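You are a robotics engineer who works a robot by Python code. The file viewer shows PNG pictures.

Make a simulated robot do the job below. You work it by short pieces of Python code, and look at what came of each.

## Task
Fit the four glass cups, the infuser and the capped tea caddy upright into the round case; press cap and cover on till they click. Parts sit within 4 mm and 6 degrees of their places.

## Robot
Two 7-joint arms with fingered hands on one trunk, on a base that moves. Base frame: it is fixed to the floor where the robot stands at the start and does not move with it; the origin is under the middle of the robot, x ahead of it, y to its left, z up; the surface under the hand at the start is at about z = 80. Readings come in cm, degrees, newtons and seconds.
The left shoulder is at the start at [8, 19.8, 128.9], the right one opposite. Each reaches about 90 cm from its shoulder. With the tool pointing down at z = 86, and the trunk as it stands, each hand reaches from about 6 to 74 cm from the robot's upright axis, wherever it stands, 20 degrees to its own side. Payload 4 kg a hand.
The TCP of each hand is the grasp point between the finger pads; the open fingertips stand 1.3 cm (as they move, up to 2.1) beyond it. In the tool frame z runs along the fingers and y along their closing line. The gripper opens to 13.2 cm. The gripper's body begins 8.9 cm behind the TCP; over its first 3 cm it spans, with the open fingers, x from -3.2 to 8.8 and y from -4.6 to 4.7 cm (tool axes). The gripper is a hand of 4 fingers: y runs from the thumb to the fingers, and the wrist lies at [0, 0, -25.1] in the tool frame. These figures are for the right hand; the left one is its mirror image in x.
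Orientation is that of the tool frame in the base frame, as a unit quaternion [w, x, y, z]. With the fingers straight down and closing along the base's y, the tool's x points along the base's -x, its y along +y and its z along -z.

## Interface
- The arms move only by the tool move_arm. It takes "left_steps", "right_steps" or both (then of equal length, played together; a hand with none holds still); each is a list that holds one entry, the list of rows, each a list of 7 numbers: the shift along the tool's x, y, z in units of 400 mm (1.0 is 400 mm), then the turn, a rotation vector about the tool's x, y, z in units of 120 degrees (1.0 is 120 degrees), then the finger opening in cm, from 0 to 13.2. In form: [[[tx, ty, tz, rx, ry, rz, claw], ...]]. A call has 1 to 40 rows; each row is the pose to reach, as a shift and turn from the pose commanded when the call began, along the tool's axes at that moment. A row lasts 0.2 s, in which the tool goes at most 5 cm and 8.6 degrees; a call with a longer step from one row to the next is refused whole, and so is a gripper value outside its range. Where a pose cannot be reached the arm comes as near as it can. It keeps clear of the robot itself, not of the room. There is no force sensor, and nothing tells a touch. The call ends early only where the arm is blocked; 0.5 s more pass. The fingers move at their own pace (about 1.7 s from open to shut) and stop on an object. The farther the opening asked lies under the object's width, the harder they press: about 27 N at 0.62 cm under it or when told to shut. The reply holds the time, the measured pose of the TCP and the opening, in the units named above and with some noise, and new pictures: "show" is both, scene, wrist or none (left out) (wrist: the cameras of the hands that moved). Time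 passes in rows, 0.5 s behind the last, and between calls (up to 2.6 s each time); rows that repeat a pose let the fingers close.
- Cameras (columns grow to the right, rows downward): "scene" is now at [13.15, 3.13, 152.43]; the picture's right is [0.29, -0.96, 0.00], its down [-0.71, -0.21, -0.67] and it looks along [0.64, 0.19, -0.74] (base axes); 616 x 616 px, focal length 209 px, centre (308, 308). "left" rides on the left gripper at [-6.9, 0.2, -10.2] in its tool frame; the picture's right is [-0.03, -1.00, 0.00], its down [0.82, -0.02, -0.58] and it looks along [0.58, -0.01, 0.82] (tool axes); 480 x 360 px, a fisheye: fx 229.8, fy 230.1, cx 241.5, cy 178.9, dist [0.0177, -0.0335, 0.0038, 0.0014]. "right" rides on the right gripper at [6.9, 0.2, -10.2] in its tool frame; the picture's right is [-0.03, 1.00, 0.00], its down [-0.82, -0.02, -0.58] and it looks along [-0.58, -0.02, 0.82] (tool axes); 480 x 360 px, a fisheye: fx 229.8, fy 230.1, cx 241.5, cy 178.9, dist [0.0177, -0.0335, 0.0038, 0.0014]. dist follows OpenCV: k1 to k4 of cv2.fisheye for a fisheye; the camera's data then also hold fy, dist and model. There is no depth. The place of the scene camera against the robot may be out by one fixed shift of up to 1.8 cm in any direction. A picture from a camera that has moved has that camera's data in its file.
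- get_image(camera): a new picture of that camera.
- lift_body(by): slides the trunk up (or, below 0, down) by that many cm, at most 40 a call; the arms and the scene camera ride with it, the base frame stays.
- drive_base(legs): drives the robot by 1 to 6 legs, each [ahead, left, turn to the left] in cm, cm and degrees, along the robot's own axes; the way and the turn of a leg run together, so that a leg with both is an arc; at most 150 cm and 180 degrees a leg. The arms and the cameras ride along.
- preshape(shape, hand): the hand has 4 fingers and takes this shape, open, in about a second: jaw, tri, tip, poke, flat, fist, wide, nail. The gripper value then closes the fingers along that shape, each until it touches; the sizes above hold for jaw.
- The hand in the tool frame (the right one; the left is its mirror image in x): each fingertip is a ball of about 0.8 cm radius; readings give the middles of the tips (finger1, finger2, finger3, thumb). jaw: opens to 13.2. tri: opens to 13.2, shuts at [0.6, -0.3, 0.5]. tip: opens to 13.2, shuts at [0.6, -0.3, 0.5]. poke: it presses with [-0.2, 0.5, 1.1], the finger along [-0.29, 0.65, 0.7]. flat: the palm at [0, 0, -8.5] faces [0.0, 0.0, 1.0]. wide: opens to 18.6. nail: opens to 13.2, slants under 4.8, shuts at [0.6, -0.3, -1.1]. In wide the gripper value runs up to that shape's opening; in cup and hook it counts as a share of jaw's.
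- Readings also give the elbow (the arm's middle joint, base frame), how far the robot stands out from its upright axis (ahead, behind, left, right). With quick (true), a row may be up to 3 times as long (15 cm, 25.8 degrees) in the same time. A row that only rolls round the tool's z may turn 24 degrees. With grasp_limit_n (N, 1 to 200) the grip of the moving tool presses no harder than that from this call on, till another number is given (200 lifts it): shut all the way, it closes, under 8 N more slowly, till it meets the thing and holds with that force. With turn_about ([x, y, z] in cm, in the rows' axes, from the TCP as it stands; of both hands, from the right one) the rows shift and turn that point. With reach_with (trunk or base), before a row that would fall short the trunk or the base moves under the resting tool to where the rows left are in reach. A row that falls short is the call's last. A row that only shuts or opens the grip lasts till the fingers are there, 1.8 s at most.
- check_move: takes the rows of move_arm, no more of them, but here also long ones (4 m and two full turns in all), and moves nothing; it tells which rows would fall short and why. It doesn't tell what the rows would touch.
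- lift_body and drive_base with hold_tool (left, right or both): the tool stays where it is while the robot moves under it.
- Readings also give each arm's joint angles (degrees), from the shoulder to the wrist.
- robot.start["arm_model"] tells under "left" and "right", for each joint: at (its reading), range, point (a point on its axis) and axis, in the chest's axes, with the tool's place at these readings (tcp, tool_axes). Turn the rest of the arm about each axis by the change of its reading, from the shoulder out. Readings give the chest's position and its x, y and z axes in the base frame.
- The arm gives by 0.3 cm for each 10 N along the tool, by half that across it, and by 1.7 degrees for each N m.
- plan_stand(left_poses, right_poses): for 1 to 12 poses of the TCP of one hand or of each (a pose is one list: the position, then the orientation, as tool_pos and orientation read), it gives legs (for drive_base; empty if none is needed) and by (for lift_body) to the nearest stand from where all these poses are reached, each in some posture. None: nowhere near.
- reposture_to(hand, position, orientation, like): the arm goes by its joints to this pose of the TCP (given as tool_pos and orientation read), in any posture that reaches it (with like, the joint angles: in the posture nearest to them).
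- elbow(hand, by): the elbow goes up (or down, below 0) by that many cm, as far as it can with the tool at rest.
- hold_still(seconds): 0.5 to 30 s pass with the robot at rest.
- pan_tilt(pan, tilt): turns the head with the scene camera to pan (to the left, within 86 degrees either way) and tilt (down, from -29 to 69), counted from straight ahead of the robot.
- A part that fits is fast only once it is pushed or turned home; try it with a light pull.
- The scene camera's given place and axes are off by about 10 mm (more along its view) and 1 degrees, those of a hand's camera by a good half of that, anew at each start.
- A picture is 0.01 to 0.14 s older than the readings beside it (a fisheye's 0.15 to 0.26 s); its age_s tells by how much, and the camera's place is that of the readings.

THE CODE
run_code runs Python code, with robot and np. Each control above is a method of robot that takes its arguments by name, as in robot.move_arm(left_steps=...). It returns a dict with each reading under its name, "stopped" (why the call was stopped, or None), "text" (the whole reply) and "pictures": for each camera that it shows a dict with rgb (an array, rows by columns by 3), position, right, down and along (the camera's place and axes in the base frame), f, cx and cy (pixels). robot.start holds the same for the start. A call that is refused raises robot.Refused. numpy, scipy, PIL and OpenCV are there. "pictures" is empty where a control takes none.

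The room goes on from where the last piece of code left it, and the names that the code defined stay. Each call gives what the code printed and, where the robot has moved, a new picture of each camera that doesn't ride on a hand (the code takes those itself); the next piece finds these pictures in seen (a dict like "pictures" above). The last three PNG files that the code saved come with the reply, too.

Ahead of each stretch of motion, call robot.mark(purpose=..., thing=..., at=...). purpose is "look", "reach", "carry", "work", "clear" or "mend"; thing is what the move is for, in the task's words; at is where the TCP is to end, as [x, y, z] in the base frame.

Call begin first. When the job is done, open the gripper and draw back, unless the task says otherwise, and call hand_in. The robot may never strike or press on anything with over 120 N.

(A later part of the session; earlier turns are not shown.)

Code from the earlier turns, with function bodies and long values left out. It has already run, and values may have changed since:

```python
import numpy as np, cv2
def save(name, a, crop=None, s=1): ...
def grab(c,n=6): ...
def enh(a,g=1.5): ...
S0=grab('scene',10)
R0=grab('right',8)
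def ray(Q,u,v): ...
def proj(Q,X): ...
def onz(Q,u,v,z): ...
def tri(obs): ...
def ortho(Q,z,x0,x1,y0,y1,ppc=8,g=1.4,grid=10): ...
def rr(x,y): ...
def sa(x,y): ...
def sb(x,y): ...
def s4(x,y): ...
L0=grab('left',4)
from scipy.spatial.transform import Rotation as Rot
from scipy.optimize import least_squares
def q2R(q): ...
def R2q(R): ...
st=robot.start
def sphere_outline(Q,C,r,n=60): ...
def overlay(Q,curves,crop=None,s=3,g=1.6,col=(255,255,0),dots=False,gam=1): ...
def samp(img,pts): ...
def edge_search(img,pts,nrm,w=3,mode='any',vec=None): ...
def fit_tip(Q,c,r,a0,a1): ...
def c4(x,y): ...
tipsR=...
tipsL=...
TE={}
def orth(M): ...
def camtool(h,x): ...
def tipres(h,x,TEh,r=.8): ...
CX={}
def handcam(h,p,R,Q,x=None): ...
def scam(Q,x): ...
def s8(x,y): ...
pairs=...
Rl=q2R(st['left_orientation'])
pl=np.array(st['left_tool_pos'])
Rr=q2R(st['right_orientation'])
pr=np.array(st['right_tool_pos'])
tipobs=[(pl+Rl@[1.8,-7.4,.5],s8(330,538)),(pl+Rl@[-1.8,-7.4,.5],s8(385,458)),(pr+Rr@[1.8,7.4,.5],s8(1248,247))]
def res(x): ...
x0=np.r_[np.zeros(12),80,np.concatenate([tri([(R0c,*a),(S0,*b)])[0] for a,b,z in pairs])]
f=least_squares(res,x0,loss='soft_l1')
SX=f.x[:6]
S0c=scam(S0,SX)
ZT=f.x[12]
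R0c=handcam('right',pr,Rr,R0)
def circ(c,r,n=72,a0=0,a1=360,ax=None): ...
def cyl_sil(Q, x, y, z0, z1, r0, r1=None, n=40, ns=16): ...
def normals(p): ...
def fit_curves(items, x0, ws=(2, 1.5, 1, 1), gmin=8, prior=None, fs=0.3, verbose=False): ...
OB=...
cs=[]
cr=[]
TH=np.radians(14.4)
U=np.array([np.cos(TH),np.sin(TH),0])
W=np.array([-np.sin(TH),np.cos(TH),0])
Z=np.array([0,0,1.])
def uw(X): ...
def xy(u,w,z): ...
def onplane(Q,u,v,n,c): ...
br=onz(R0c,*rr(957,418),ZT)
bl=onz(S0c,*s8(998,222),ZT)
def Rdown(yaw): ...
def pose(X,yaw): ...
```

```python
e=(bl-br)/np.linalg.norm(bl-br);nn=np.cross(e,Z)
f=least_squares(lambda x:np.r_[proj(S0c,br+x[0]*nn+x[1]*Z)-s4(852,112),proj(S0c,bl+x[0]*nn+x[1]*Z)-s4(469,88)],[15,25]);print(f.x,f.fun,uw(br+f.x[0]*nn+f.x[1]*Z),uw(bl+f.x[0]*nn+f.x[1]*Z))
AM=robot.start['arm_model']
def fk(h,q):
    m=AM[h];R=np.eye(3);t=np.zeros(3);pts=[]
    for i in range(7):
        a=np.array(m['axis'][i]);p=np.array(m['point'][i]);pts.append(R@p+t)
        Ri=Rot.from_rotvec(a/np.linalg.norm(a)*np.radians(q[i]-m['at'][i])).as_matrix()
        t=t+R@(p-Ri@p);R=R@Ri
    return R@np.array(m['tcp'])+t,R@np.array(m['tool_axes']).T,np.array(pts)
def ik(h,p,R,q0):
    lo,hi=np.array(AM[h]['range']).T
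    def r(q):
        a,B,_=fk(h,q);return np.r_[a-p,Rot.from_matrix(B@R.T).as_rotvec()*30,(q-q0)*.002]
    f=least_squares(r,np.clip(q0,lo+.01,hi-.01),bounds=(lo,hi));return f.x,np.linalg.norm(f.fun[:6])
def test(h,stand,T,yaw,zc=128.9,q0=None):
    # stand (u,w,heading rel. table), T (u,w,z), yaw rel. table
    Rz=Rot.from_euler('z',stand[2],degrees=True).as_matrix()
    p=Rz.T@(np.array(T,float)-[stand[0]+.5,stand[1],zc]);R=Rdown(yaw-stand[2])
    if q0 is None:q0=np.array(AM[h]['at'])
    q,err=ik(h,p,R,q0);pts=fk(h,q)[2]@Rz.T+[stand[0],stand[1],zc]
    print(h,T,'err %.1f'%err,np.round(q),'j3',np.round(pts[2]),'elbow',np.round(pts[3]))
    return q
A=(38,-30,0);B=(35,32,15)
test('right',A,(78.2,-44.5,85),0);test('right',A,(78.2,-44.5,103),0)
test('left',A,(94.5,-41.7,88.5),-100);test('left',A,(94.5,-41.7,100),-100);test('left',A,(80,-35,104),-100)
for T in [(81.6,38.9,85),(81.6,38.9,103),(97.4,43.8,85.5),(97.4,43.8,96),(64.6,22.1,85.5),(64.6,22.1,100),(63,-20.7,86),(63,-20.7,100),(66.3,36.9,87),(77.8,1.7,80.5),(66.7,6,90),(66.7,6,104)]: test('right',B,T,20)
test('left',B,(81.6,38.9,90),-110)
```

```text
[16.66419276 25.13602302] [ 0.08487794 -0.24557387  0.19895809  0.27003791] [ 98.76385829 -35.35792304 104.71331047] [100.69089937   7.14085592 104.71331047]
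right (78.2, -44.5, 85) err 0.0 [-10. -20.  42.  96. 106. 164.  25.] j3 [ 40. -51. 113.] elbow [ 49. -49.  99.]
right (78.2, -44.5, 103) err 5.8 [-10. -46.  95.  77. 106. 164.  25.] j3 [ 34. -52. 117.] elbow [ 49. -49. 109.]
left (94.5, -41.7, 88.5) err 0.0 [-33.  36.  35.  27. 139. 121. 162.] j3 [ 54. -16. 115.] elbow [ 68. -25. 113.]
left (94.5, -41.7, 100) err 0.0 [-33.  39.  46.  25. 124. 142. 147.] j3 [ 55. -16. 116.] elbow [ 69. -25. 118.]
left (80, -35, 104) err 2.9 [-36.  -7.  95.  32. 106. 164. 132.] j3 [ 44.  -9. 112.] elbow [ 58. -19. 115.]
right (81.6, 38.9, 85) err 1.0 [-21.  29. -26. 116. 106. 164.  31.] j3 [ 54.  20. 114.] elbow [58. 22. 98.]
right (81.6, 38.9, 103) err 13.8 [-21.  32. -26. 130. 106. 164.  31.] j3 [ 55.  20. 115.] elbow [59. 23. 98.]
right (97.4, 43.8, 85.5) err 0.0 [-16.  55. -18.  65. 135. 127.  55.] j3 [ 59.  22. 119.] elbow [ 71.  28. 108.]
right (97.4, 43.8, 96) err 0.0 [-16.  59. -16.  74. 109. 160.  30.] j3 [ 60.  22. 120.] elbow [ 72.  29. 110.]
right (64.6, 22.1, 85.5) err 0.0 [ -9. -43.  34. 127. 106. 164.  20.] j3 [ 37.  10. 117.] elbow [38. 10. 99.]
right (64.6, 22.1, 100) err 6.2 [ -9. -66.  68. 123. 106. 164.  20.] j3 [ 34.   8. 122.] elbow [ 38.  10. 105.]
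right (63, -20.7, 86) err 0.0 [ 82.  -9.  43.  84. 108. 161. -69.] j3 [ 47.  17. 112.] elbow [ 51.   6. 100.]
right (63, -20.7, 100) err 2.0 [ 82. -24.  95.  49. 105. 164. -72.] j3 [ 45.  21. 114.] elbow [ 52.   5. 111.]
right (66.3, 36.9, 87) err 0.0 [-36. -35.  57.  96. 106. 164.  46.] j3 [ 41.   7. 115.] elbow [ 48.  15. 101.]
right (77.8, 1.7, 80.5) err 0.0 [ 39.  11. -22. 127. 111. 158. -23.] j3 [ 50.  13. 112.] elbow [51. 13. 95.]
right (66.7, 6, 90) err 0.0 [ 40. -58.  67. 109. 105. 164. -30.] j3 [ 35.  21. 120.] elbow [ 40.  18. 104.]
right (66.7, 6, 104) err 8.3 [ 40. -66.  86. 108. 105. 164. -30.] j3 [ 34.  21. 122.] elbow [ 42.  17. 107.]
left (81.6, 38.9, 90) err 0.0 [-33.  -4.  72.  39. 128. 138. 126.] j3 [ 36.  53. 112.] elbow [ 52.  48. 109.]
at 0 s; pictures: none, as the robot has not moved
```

```python
def planar_ok(d,zrel):
    # returns range of forearm pitch for which the arm reaches (tool vertical), right arm
    out=[]
    for pit in np.arange(-60,28.6,1):
        wx,wz=d,zrel+25.1
        # elbow->wrist offset at pitch 28.4 in the model
        m=AM['right'];e=np.array(m['point'][3]);w=np.array(m['point'][5]);dx=np.hypot(*(w-e)[:2]);dz=(w-e)[2]
        a=np.radians(pit-28.45);ex=wx-(dx*np.cos(a)-dz*np.sin(a));ez=wz-(dx*np.sin(a)+dz*np.cos(a))
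        l1,l2=16.8,17.2;r=np.hypot(ex,ez);c=(r*r-l1*l1-l2*l2)/(2*l1*l2)
        if abs(c)>1:continue
        for s in(1,-1):
            q3=s*np.arccos(c);q2=np.arctan2(ex,-ez)-np.arctan2(l2*np.sin(q3),l1+l2*np.cos(q3))
            j2=np.degrees(q2)-0.1;j3=np.degrees(q3)-12.5+0.8;j4=(pit-28.45)+118.3-j2-j3
            if -66<=j2<=124 and -26<=j3<=95 and 2<=j4<=147: out.append(pit)
    return (min(out),max(out)) if out else None
m=AM['right'];P=np.array(m['point'])
for i in(1,2):v=P[i+1]-P[i];print(np.linalg.norm(v),np.degrees(np.arctan2(np.hypot(*v[:2]),-v[2])))
print(np.linalg.norm(P[5]-P[3]))
for d in (18,24,30,36,43,50,55,58,60):
    zs=[z for z in np.arange(-75,0,1.) if planar_ok(d,z)]
    print(d,min(zs),max(zs),[ (z,planar_ok(d,z)) for z in (-56,-46,-36)])
```

```text
16.78914828095815 68.14467148566959
17.178064500984966 65.25647851222361
30.72780011650688
18 -75.0 -38.0 [(-56, (np.float64(-6.0), np.float64(7.0))), (-46, (np.float64(13.0), np.float64(28.0))), (-36, None)]
24 -75.0 -35.0 [(-56, (np.float64(-12.0), np.float64(11.0))), (-46, (np.float64(9.0), np.float64(28.0))), (-36, (np.float64(26.0), np.float64(28.0)))]
30 -75.0 -35.0 [(-56, (np.float64(-13.0), np.float64(12.0))), (-46, (np.float64(6.0), np.float64(28.0))), (-36, (np.float64(25.0), np.float64(28.0)))]
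36 -75.0 -33.0 [(-56, (np.float64(-16.0), np.float64(11.0))), (-46, (np.float64(5.0), np.float64(28.0))), (-36, (np.float64(23.0), np.float64(28.0)))]
43 -73.0 -29.0 [(-56, (np.float64(-16.0), np.float64(8.0))), (-46, (np.float64(-2.0), np.float64(25.0))), (-36, (np.float64(16.0), np.float64(28.0)))]
50 -66.0 -19.0 [(-56, (np.float64(-17.0), np.float64(1.0))), (-46, (np.float64(-4.0), np.float64(19.0))), (-36, (np.float64(8.0), np.float64(28.0)))]
55 -59.0 -15.0 [(-56, (np.float64(-21.0), np.float64(-10.0))), (-46, (np.float64(-6.0), np.float64(11.0))), (-36, (np.float64(6.0), np.float64(27.0)))]
58 -53.0 -10.0 [(-56, None), (-46, (np.float64(-9.0), np.float64(5.0))), (-36, (np.float64(4.0), np.float64(21.0)))]
60 -49.0 -1.0 [(-56, None), (-46, (np.float64(-23.0), np.float64(-1.0))), (-36, (np.float64(2.0), np.float64(17.0)))]
at 0 s; pictures: none, as the robot has not moved
```

```python
from scipy.spatial.transform import Slerp
from scipy.interpolate import CubicSpline
cur=dict(robot.start)
def upd(r):
    for k,v in r.items():
        if k!='pictures':cur[k]=v
    return r
def tp(h): return np.array(cur[h+'_tool_pos'],float),q2R(cur[h+'_orientation'])
def yawof(R): return np.degrees(np.arctan2(-R[1,0],-R[0,0]))
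def show(*hs):
    print('t',cur['time'],'stopped',cur['stopped'],'base',cur['robot x, y, heading'],'chest',cur['chest position'])
    for h in hs:
        p,R=tp(h);print(h,'xyz',p,'uw',np.round(uw(p),2),'yaw %.1f'%yawof(R),'tilt',np.round(np.degrees(R[:2,2]),2),'grip',cur[h+'_grip_width'],'q',cur[h+'_joint angles'],'elbow',np.round(uw(cur[h+'_elbow'])))
GR={'left':13.2,'right':13.2}
def dense(pts,rad=4):
    pts=[np.array(p,float) for p in pts];out=[pts[0]]
    for i in range(1,len(pts)-1):
        a,b,c=pts[i-1],pts[i],pts[i+1];la=np.linalg.norm(a-b);lc=np.linalg.norm(c-b)
        r=rad[i-1] if hasattr(rad,'__len__') else rad
        p0=b+(a-b)*min(r/max(la,1e-6),.5 if i>1 else .9);p2=b+(c-b)*min(r/max(lc,1e-6),.5 if i<len(pts)-2 else .9)
        for t in np.linspace(0,1,12): out.append((1-t)**2*p0+2*t*(1-t)*b+t*t*p2)
    out.append(pts[-1]);out=np.array(out)
    s=np.r_[0,np.cumsum(np.linalg.norm(np.diff(out,axis=0),axis=1)+1e-9)]
    return out,s
def prof(n,ramp=2.5):
    t=np.arange(n)+.5;v=np.minimum(1,np.minimum(t,n-t)/ramp);return np.cumsum(v)/v.sum()
def plan(h,way,yaw=None,grip=None,v=4.,n=None,rad=4,rs=(0,1),gs=(0,1),R1=None,dyaw=None,ramp=2.5):
    p0,R0_=tp(h);P,s=dense([p0]+list(way),rad);y0=yawof(R0_)
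    if dyaw is None: dyaw=0 if yaw is None else (yaw-y0+180)%360-180
    T0=Rot.from_matrix(R0_@Rdown(y0).T).as_rotvec()
    T1=np.zeros(3) if R1 is None else Rot.from_matrix(R1@Rdown(y0+dyaw).T).as_rotvec()
    g0=GR[h];g1=g0 if grip is None else grip
    for N in ([n] if n else range(1,41)):
        f=prof(N,ramp);X=np.stack([np.interp(f*s[-1],s,P[:,i]) for i in range(3)],1)
        fr=np.clip((f-rs[0])/(rs[1]-rs[0]),0,1);fg=np.clip((f-gs[0])/(gs[1]-gs[0]),0,1)
        if np.diff(np.r_[0,f]).max()*s[-1]<=v and np.diff(np.r_[0,fr]).max()*abs(dyaw)<=8.2: break
    rows=[]
    for x,a,b in zip(X,fr,fg):
        R=Rot.from_rotvec(T0*(1-a)+T1*a).as_matrix()@Rdown(y0+a*dyaw)
        rows.append([float(c) for c in np.r_[(x-p0)@R0_/40,np.degrees(Rot.from_matrix(R0_.T@R).as_rotvec())/120,g0+(g1-g0)*b]])
    return rows
def chk(**k):
    r=robot.check_move(**{h+'_steps':[v] for h,v in k.items()});print([len(v) for v in k.values()],r['text'][:600])
def run(left=None,right=None,**kw):
    a={}
    if left is not None:a['left_steps']=[left]
    if right is not None:a['right_steps']=[right]
    r=upd(robot.move_arm(**a,**kw))
    if left is not None:GR['left']=left[-1][6]
    if right is not None:GR['right']=right[-1][6]
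    show(*[h for h,v in(('left',left),('right',right)) if v is not None]);return r
def mark(purpose,thing,at): robot.mark(purpose=purpose,thing=thing,at=[float(x) for x in at])
mark('reach','blue glass cup',[86,-23.6,101])
upd(robot.lift_body(by=7));show('left','right')
rows=plan('right',[[39.5,-14.3,101]],yaw=0,grip=11.5);chk(right=rows)
```

```text
t 1.4 stopped None base [-0.19, 0.12, -0.0] chest [0.35, 0.13, 135.45]
left xyz [ 40.79  48.67 105.58] uw [ 51.61  37.   105.58] yaw 0.1 tilt [-0.11 -0.11] grip 13.2 q [41.6, -8.1, 88.8, 37.2, 106.3, 163.4, 154.6] elbow [ 26.  24. 120.]
right xyz [ 63.57   3.18 108.36] uw [ 62.36 -12.73 108.36] yaw -0.1 tilt [-0.11 -0.11] grip 13.2 q [-22.3, 72.8, -23.3, 68.7, 105.4, 164.4, 37.7] elbow [ 34. -17. 122.]
[11] right hand would fall short: row 1, 2, 3, 4, 5, 6, 7, 8, 9, 10, 11 (row 1: joint 3, 6 at its end (1 is at the shoulder); short by 0.5 cm and 0.0 degrees; another posture of the arm reaches the last pose; with reach_with the robot looks for a place from which the rows are in reach)
right fingertips at the last pose, as now bent (base frame): [[37.5, -7.2, 100.5], [41.1, -7.1, 100.5], [41.1, -21.9, 100.5], [37.5, -22.0, 100.5]]
at 1 s; pictures: scene
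```

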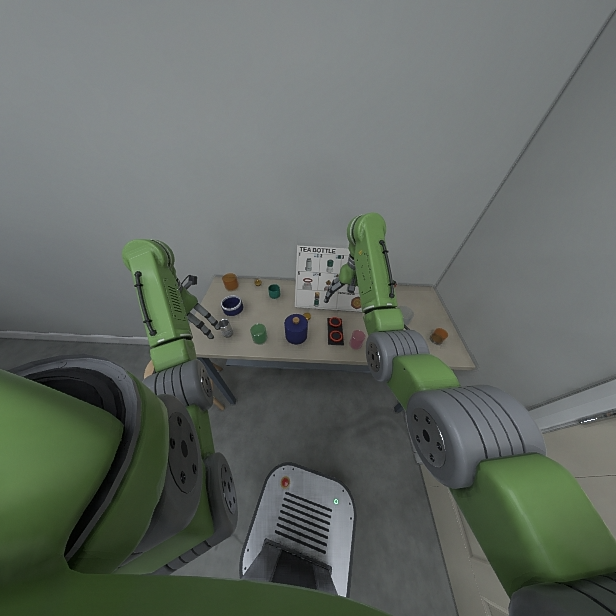

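```python
VIEWS={}
def view(name,h,n=4):
    Q=grab(h,n)
    if h=='scene': Q['base']=list(cur['robot x, y, heading']);VIEWS[name]=Q;return scam(Q,SX)
    p,R=tp(h);Q['tp']=(p,R);Q['h']=h;Q['tips']=np.array(cur[h+'_fingertips']);Q['base']=list(cur['robot x, y, heading']);VIEWS[name]=Q
    print(name,'cam in tool',np.round((Q['position']-p)@R,2),np.round(Q['along']@R,4),np.round(Q['right']@R,4))
    return handcam(h,p,R,Q)
R1=view('R1','right')
T=np.array([39.5,-14.3,100.5])
q,err=ik('right',T-np.array(cur['chest position']),Rdown(0),np.array([-10,-40,80,80,110,160,25.]));print(q,err)
q0=np.array(cur['right_joint angles'])
for a in np.linspace(0,1,6): print(np.round(fk('right',q0+(q-q0)*a)[0]+cur['chest position'],1))
r=upd(robot.reposture_to(hand='right',position=[float(x) for x in T],orientation=[float(x) for x in R2q(Rdown(0))],like=[float(x) for x in q]));show('right','left')
print(r['text'])
```

```text
R1 cam in tool [  6.97   0.05 -10.  ] [-0.5772 -0.0123  0.8166] [-0.0231  0.9997 -0.0012]
[ -9.9119023  -43.1031365   90.35535519  70.64449907 105.62799544
 164.          25.5647851 ] 0.00046644187045377823
[ 63.3   2.9 108.6]
[ 61.2  -0.6 102.5]
[56.8 -4.5 98.2]
[51.1 -8.4 96.3]
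[ 44.9 -11.7  97.1]
[ 39.5 -14.3 100.5]
t 5.7 stopped None base [-0.19, 0.12, -0.0] chest [0.32, 0.17, 143.24]
right xyz [ 42.61 -12.86  97.93] uw [ 38.07 -23.05  97.93] yaw -0.0 tilt [2.98 0.57] grip 13.2 q [-11.3, 17.9, -27.5, 131.0, 104.6, 165.1, 25.9] elbow [  8. -21. 110.]
left xyz [ 40.79  48.65 105.62] uw [ 51.61  36.98 105.62] yaw 0.1 tilt [-0.11 -0.11] grip 13.2 q [41.6, -3.2, 58.2, 62.7, 107.0, 162.7, 155.4] elbow [ 26.  24. 120.]
time: 5.7
left_tool_pos: [40.79, 48.65, 105.62]
left_orientation: [-0.001, -0.001, 1.0, -0.001]
left_grip_width: 13.2
left_shape: jaw
left_fingertips: [[-1.75, 7.46, 0.47], [1.84, 7.4, 0.47], [1.81, -7.41, 0.49], [-1.82, -7.43, 0.46]]
left_joint angles: [41.6, -3.2, 58.2, 62.7, 107.0, 162.7, 155.4]
left_elbow: [19.04, 29.74, 119.64]
right_tool_pos: [42.61, -12.86, 97.93]
right_orientation: [0.026, 0.0, 1.0, 0.005]
right_grip_width: 13.2
right_shape: jaw
right_fingertips: [[1.81, 7.38, 0.57], [-1.79, 7.47, 0.5], [-1.69, -7.37, 0.51], [1.86, -7.42, 0.52]]
right_joint angles: [-11.3, 17.9, -27.5, 131.0, 104.6, 165.1, 25.9]
right_elbow: [13.44, -18.7, 109.91]
trunk travel left (down, up): [-76.5, 7.5]
robot x, y, heading: [-0.19, 0.12, -0.0]
stands out: [50.3, 27.5, 57.1, 27.6]
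chest position: [0.32, 0.17, 143.24]
chest axes: [[1.0, 0.0, -0.002], [0.0, 1.0, -0.0009], [0.002, 0.0009, 1.0]]
head pan, tilt: [16.6, 47.6]
at 6 s; pictures: scene
```

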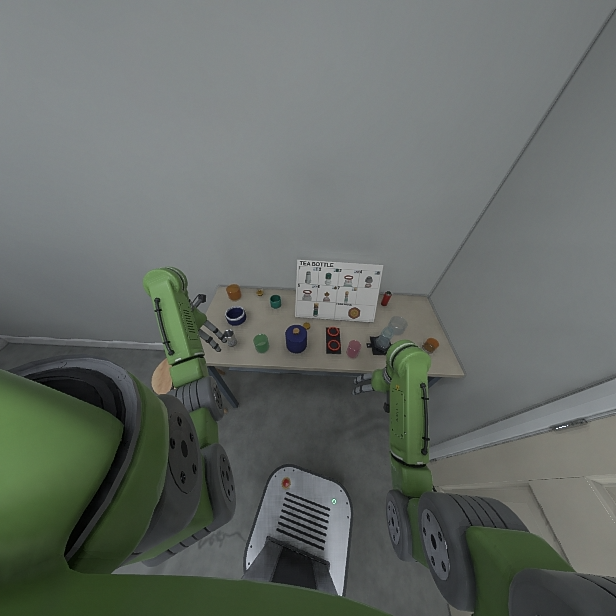

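```python
z=[0,0,0,0,0,0,13.2]
print(robot.check_move(right_steps=[[z]])['text'])
for T in ([42.6,-12.9,94],[50,-14,98],[55,-14,101],[40,-14.3,85],[35,-25,98]):
    print(T);chk(right=plan('right',[T],yaw=0))
S1=view('S1','scene',8)
save('a.png',enh(S1['rgb'],1.4),(355,280,455,365),12)
R2=view('R2','right');save('b.png',overlay(R2,[],None,3,1.5))
```

```text
every row is in reach
right fingertips at the last pose, as now bent (base frame): [[37.7, -6.9, 100.0], [41.3, -6.9, 100.0], [41.3, -21.7, 100.0], [37.7, -21.7, 100.0]]
[42.6, -12.9, 94]
[1] every row is in reach
right fingertips at the last pose, as now bent (base frame): [[37.5, -7.0, 96.1], [41.1, -7.0, 95.9], [41.1, -21.8, 96.1], [37.5, -21.8, 96.2]]
[50, -14, 98]
[2] every row is in reach
right fingertips at the last pose, as now bent (base frame): [[45.1, -8.0, 99.7], [48.6, -8.0, 99.5], [48.7, -22.8, 99.7], [45.1, -22.8, 99.9]]
[55, -14, 101]
[6] every row is in reach
right fingertips at the last pose, as now bent (base frame): [[50.2, -8.0, 102.5], [53.8, -8.0, 102.3], [53.8, -22.8, 102.4], [50.2, -22.8, 102.6]]
[40, -14.3, 85]
[6] every row is in reach
right fingertips at the last pose, as now bent (base frame): [[34.4, -8.5, 87.3], [38.0, -8.5, 87.1], [38.0, -23.3, 87.2], [34.4, -23.3, 87.4]]
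[35, -25, 98]
[6] right hand would fall short: row 4, 5, 6 (row 4: the arm would meet the robot's body; short by 2.1 cm and 1.0 degrees; no clear posture reaches the last pose from here; it does with the base -7.1 cm ahead and 7.1 to the left; it does with the tool turned by [-15.0, 0.0, 1.0] degrees about the base axes; with reach_with the robot looks for a place from which the rows are in reach)
right fingertips at the last pose, as now bent (base frame): [[30.1, -19.0, 100.6], [33.7, -19.0, 100.4], [33.7, -33.8, 100.6], [30.1, -33.8, 100.8]]
R2 cam in tool [  6.86   0.33 -10.03] [-0.5761 -0.0145  0.8172] [-2.490e-02  9.997e-01  1.000e-04]
at 6 s; pictures: scene, a.png, b.png
```

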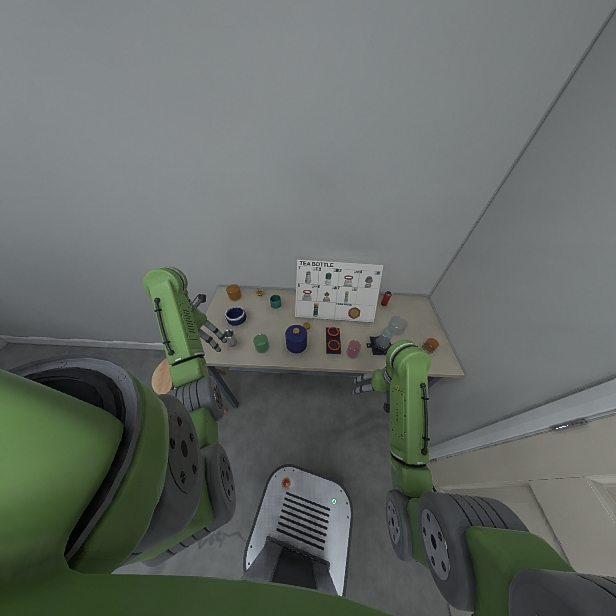

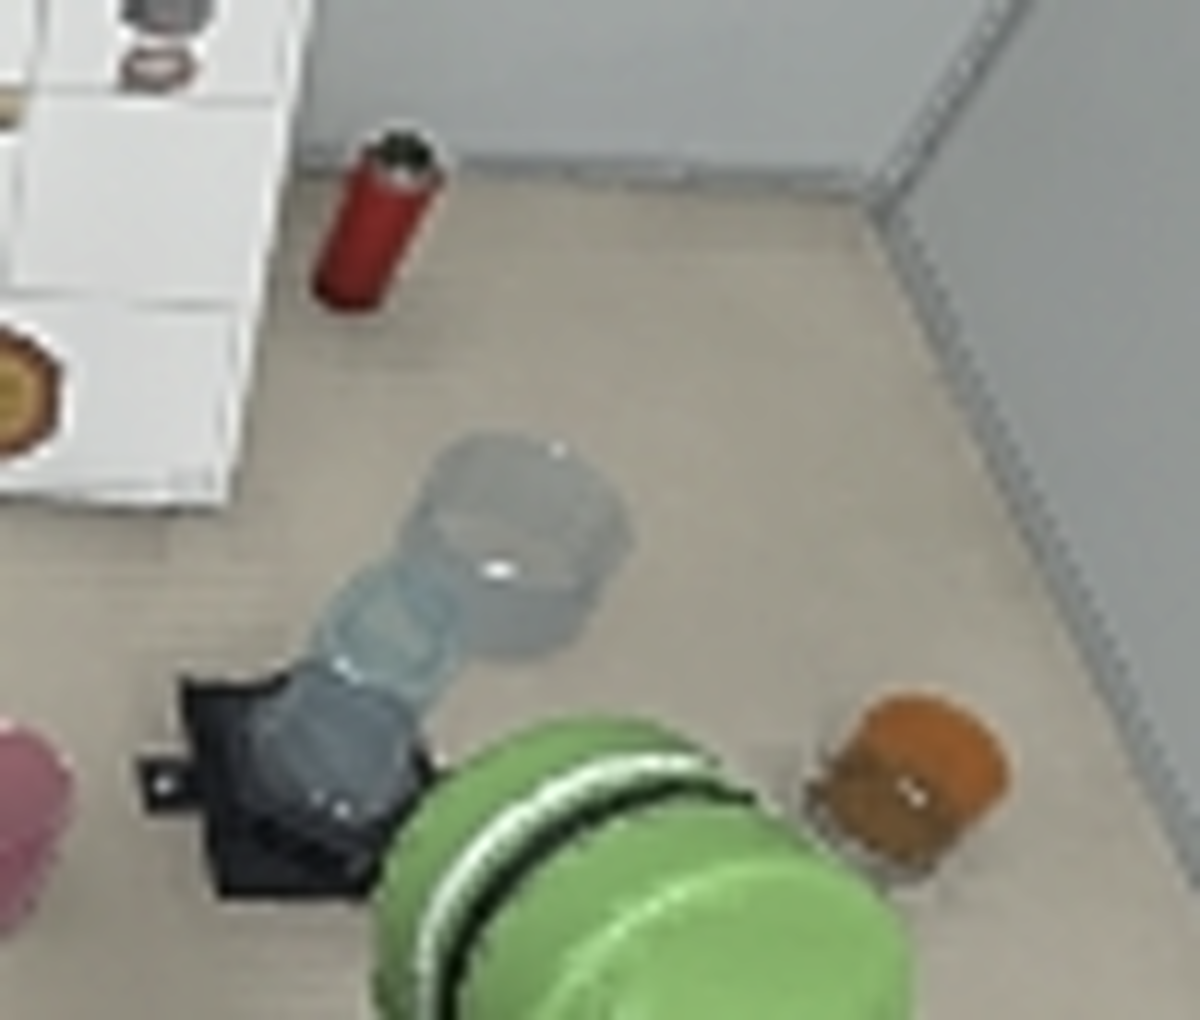

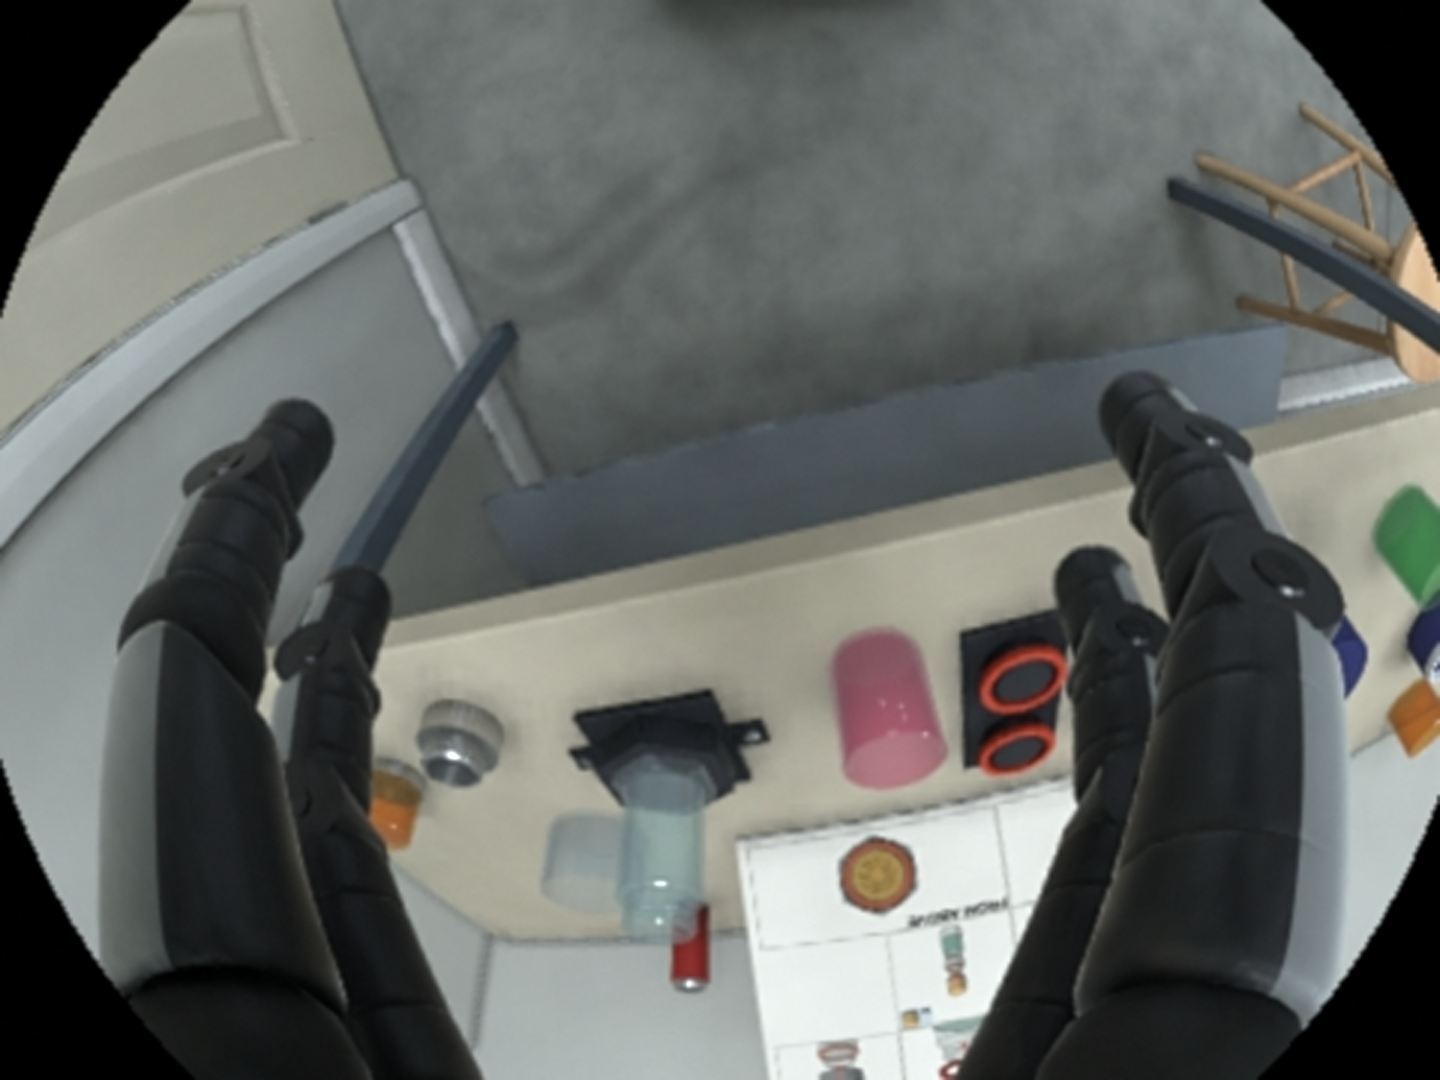

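```python
def c3(x,y): return ((x+.5)/3-.5,(y+.5)/3-.5)
def s12(x,y): return (355+(x+.5)/12-.5,280+(y+.5)/12-.5)
X,r=tri([(R2,*c3(661,922)),(S1,*s12(398,612))]);print('bottle top',uw(X),r)
X,r=tri([(R2,*c3(690,985)),(S1,*s12(403,152)),(R0c,*rr(979,193))]);print('caddy top',X,uw(X),r)
X,r=tri([(R2,*c3(738,840)),(S1,*s12(228,508)),(R0c,*rr(957,418))]);print('poster BR',uw(X),r)
print('legs',uw(onz(R2,*c3(510,325),0)),uw(onz(R2,*c3(1172,188),0)),'stool',uw(onz(R2,*c3(1198,160),0)),'door frame',uw(onz(R2,*c3(410,182),0)))
print('panel',uw(tri([(R2,*c3(1285,325)),(S0c,120+313/3,320+121/3)])[0]))
```

```text
bottle top [ 67.11323241 -34.53429658  92.7413196 ] [array([ 1.2, -0.2]), array([0.5, 0. ])]
caddy top [103.04160594 -17.18350609  88.7550139 ] [ 95.53100021 -42.26906     88.7550139 ] [array([0.8, 0. ]), array([0.5, 0.1]), array([ 0.3, -0.2])]
poster BR [ 81.06012648 -33.63771096  80.80769693] [array([ 0.2, -0.1]), array([ 0.1, -0. ]), array([-0. , -0.1])]
legs [ 59.295017   -63.83351617   0.        ] [61.42102025 52.67014537  0.        ] stool [56.51335346 59.21550945  0.        ] door frame [ 30.25337202 -69.87380865   0.        ]
panel [73.61965365 52.42582419 32.00286582]
at 6 s; pictures: none, as the robot has not moved
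```

```python
def leg_to(u,w,hd):
    x,y,h=cur['robot x, y, heading'];T=xy(u,w,0)[:2]-[x,y];a=np.radians(h)
    d=np.array([[np.cos(a),np.sin(a)],[-np.sin(a),np.cos(a)]])@T;t=np.radians(hd+14.4-h)
    V=np.eye(2) if abs(t)<1e-6 else np.array([[np.sin(t),-(1-np.cos(t))],[1-np.cos(t),np.sin(t)]])/t
    v=np.linalg.solve(V,d);return [float(v[0]),float(v[1]),float(np.degrees(t))]
lg=leg_to(39.5,-29.5,-5);print(lg)
mark('reach','blue glass cup',[88,-24,98])
r=upd(robot.drive_base(legs=[lg]));show('right','left');print(uw(list(cur['robot x, y, heading'][:2])+[0]))
R3=view('R3','right');save('b.png',overlay(R3,[],None,3,1.5))
L1=view('L1','left');save('c.png',overlay(L1,[],None,3,1.5))
```

```text
[44.134732651875524, -22.58340541302882, 9.4]
t 10.0 stopped None base [46.65, -19.17, 10.2] chest [47.1, -18.44, 143.23]
right xyz [ 91.02 -23.7   97.76] uw [ 82.27 -45.59  97.76] yaw 10.2 tilt [2.78 1.05] grip 13.2 q [-11.3, 17.9, -27.5, 131.0, 104.6, 165.1, 25.9] elbow [ 53. -50. 110.]
left xyz [ 78.32  36.5  105.73] uw [ 84.94  15.88 105.73] yaw 10.1 tilt [ 0.01 -0.11] grip 13.2 q [41.6, -3.3, 58.4, 62.7, 107.0, 162.7, 155.3] elbow [ 62.  -2. 120.]
[ 40.41701933 -30.16912244   0.        ]
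R3 cam in tool [  6.9    0.11 -10.18] [-0.5758 -0.0133  0.8175] [-2.420e-02  9.998e-01 -9.000e-04]
L1 cam in tool [ -6.87   0.13 -10.02] [ 0.5799 -0.0151  0.8145] [-2.640e-02 -9.997e-01  3.000e-04]
at 10 s; pictures: scene, b.png, c.png
```

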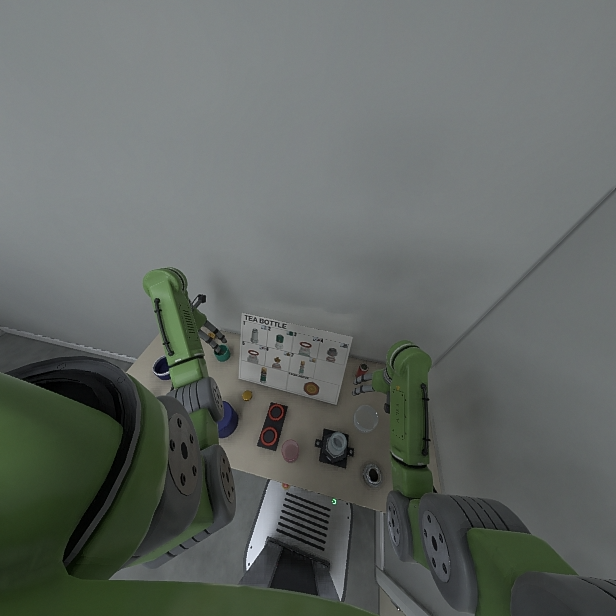

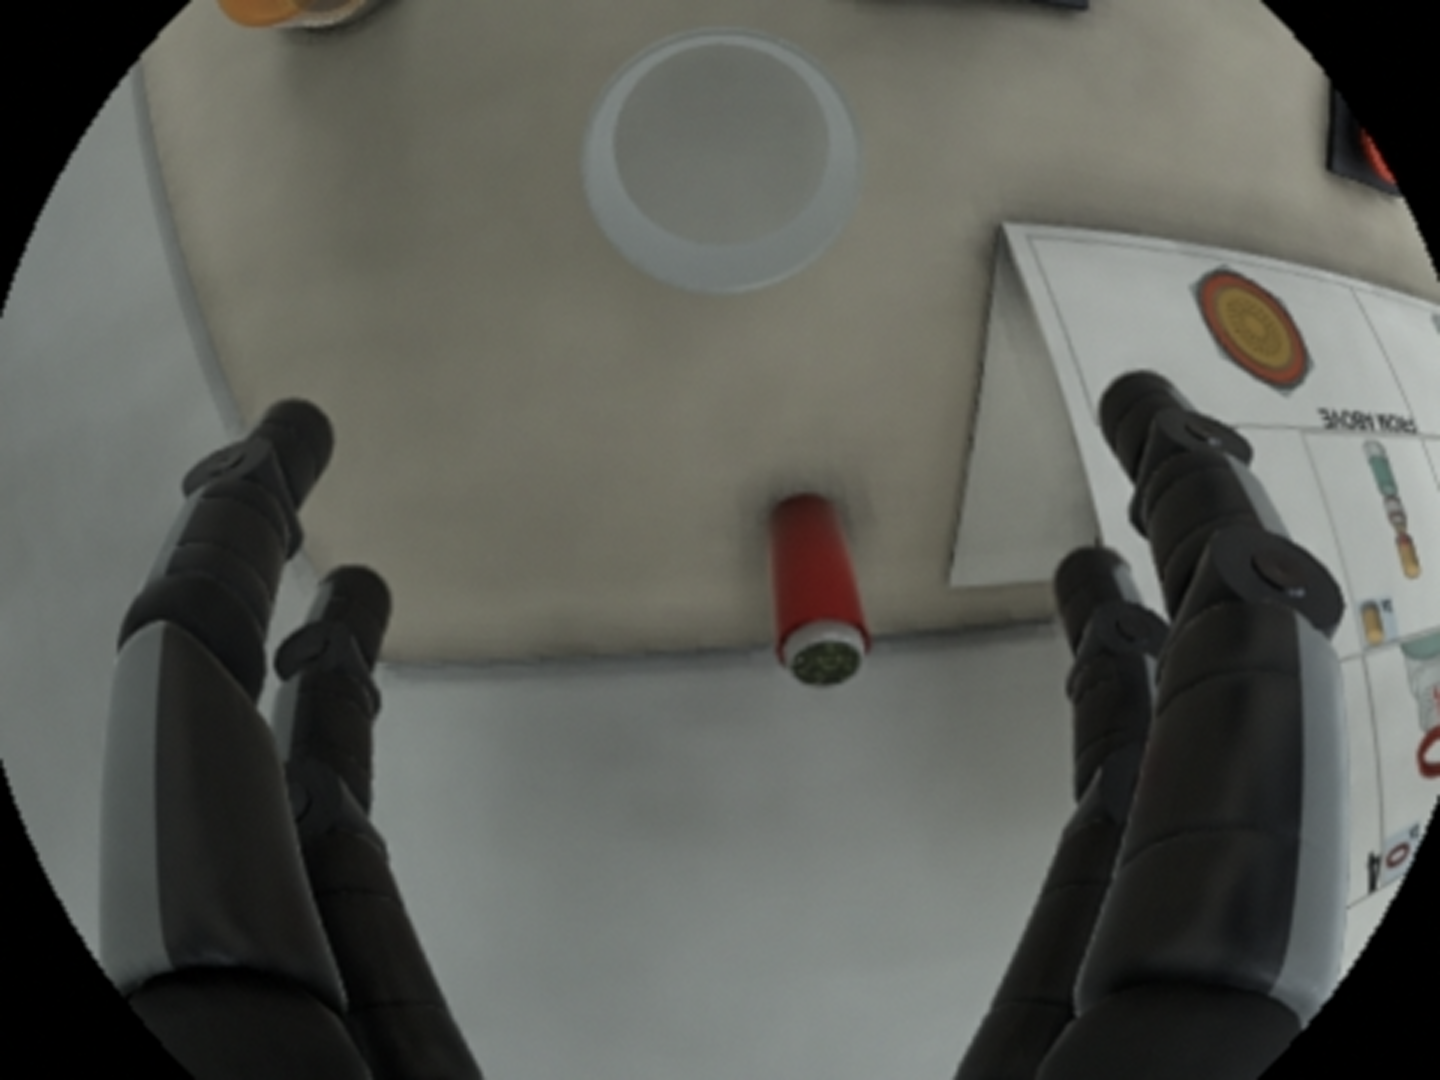

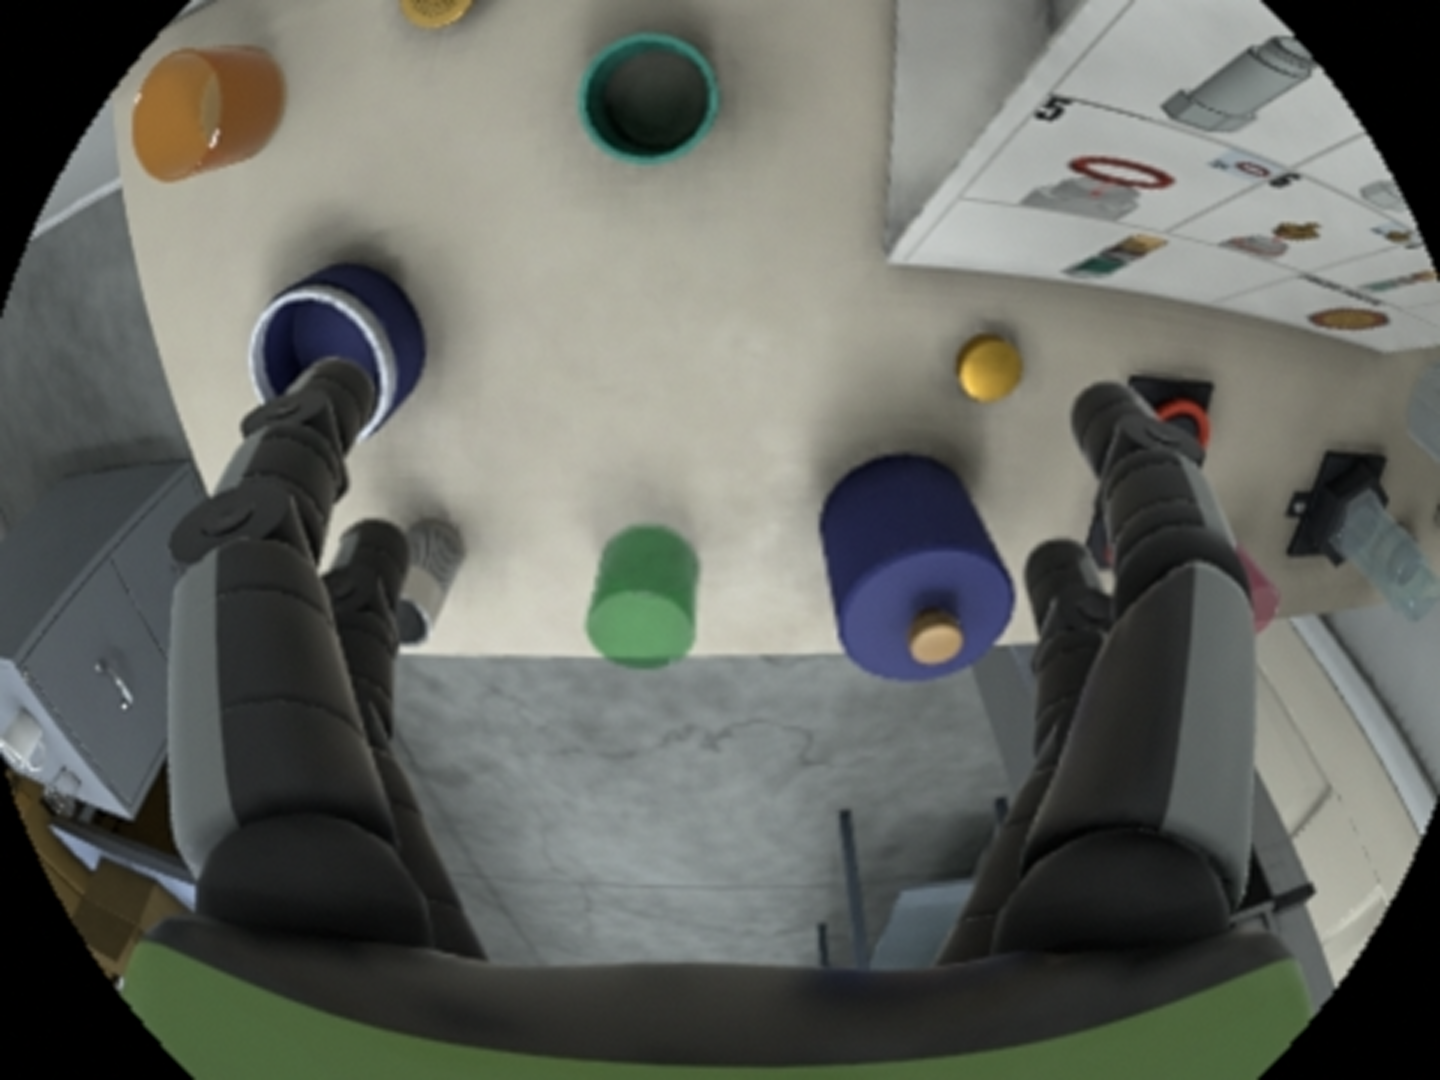

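```python
R3=view('R3','right',10);S2=view('S2','scene',8)
def stretch(Q,crop,s=10,curves=[],dots=False):
    a=Q['f32'][crop[1]:crop[3],crop[0]:crop[2]];lo,hi=np.percentile(a,[.5,99.7])
    q=dict(Q);q['f32']=np.clip((Q['f32']-lo)/(hi-lo)*235+10,0,255)
    return overlay(q,curves,crop,s,1,dots=dots)
b=OB['blue'];print(onz(R3,*c3(722,160),ZT+5.7),onz(R3,*c3(722,143),ZT+.4))
cs=[proj(R3,circ([b[0],b[1],ZT+b[2]],b[3]))]
save('a.png',stretch(R3,(185,0,300,110),10,cs))
c=OB['caddy']
save('b.png',stretch(R3,(240,150,310,240),12,[proj(R3,cyl_sil(R3,c[0],c[1],ZT,ZT+c[2],c[3]))]))
save('c.png',stretch(S2,(310,355,400,470),10,[proj(S2,cyl_sil(S2,c[0],c[1],ZT,ZT+c[2],c[3])) for c in (OB['caddy'],OB['blue'])]))
```

```text
R3 cam in tool [  6.9    0.11 -10.18] [-0.5758 -0.0133  0.8175] [-2.420e-02  9.998e-01 -9.000e-04]
[ 86.82662562 -23.99585704  85.27728746] [ 86.78270638 -23.91591242  79.97728746]
at 10 s; pictures: a.png, b.png, c.png
```

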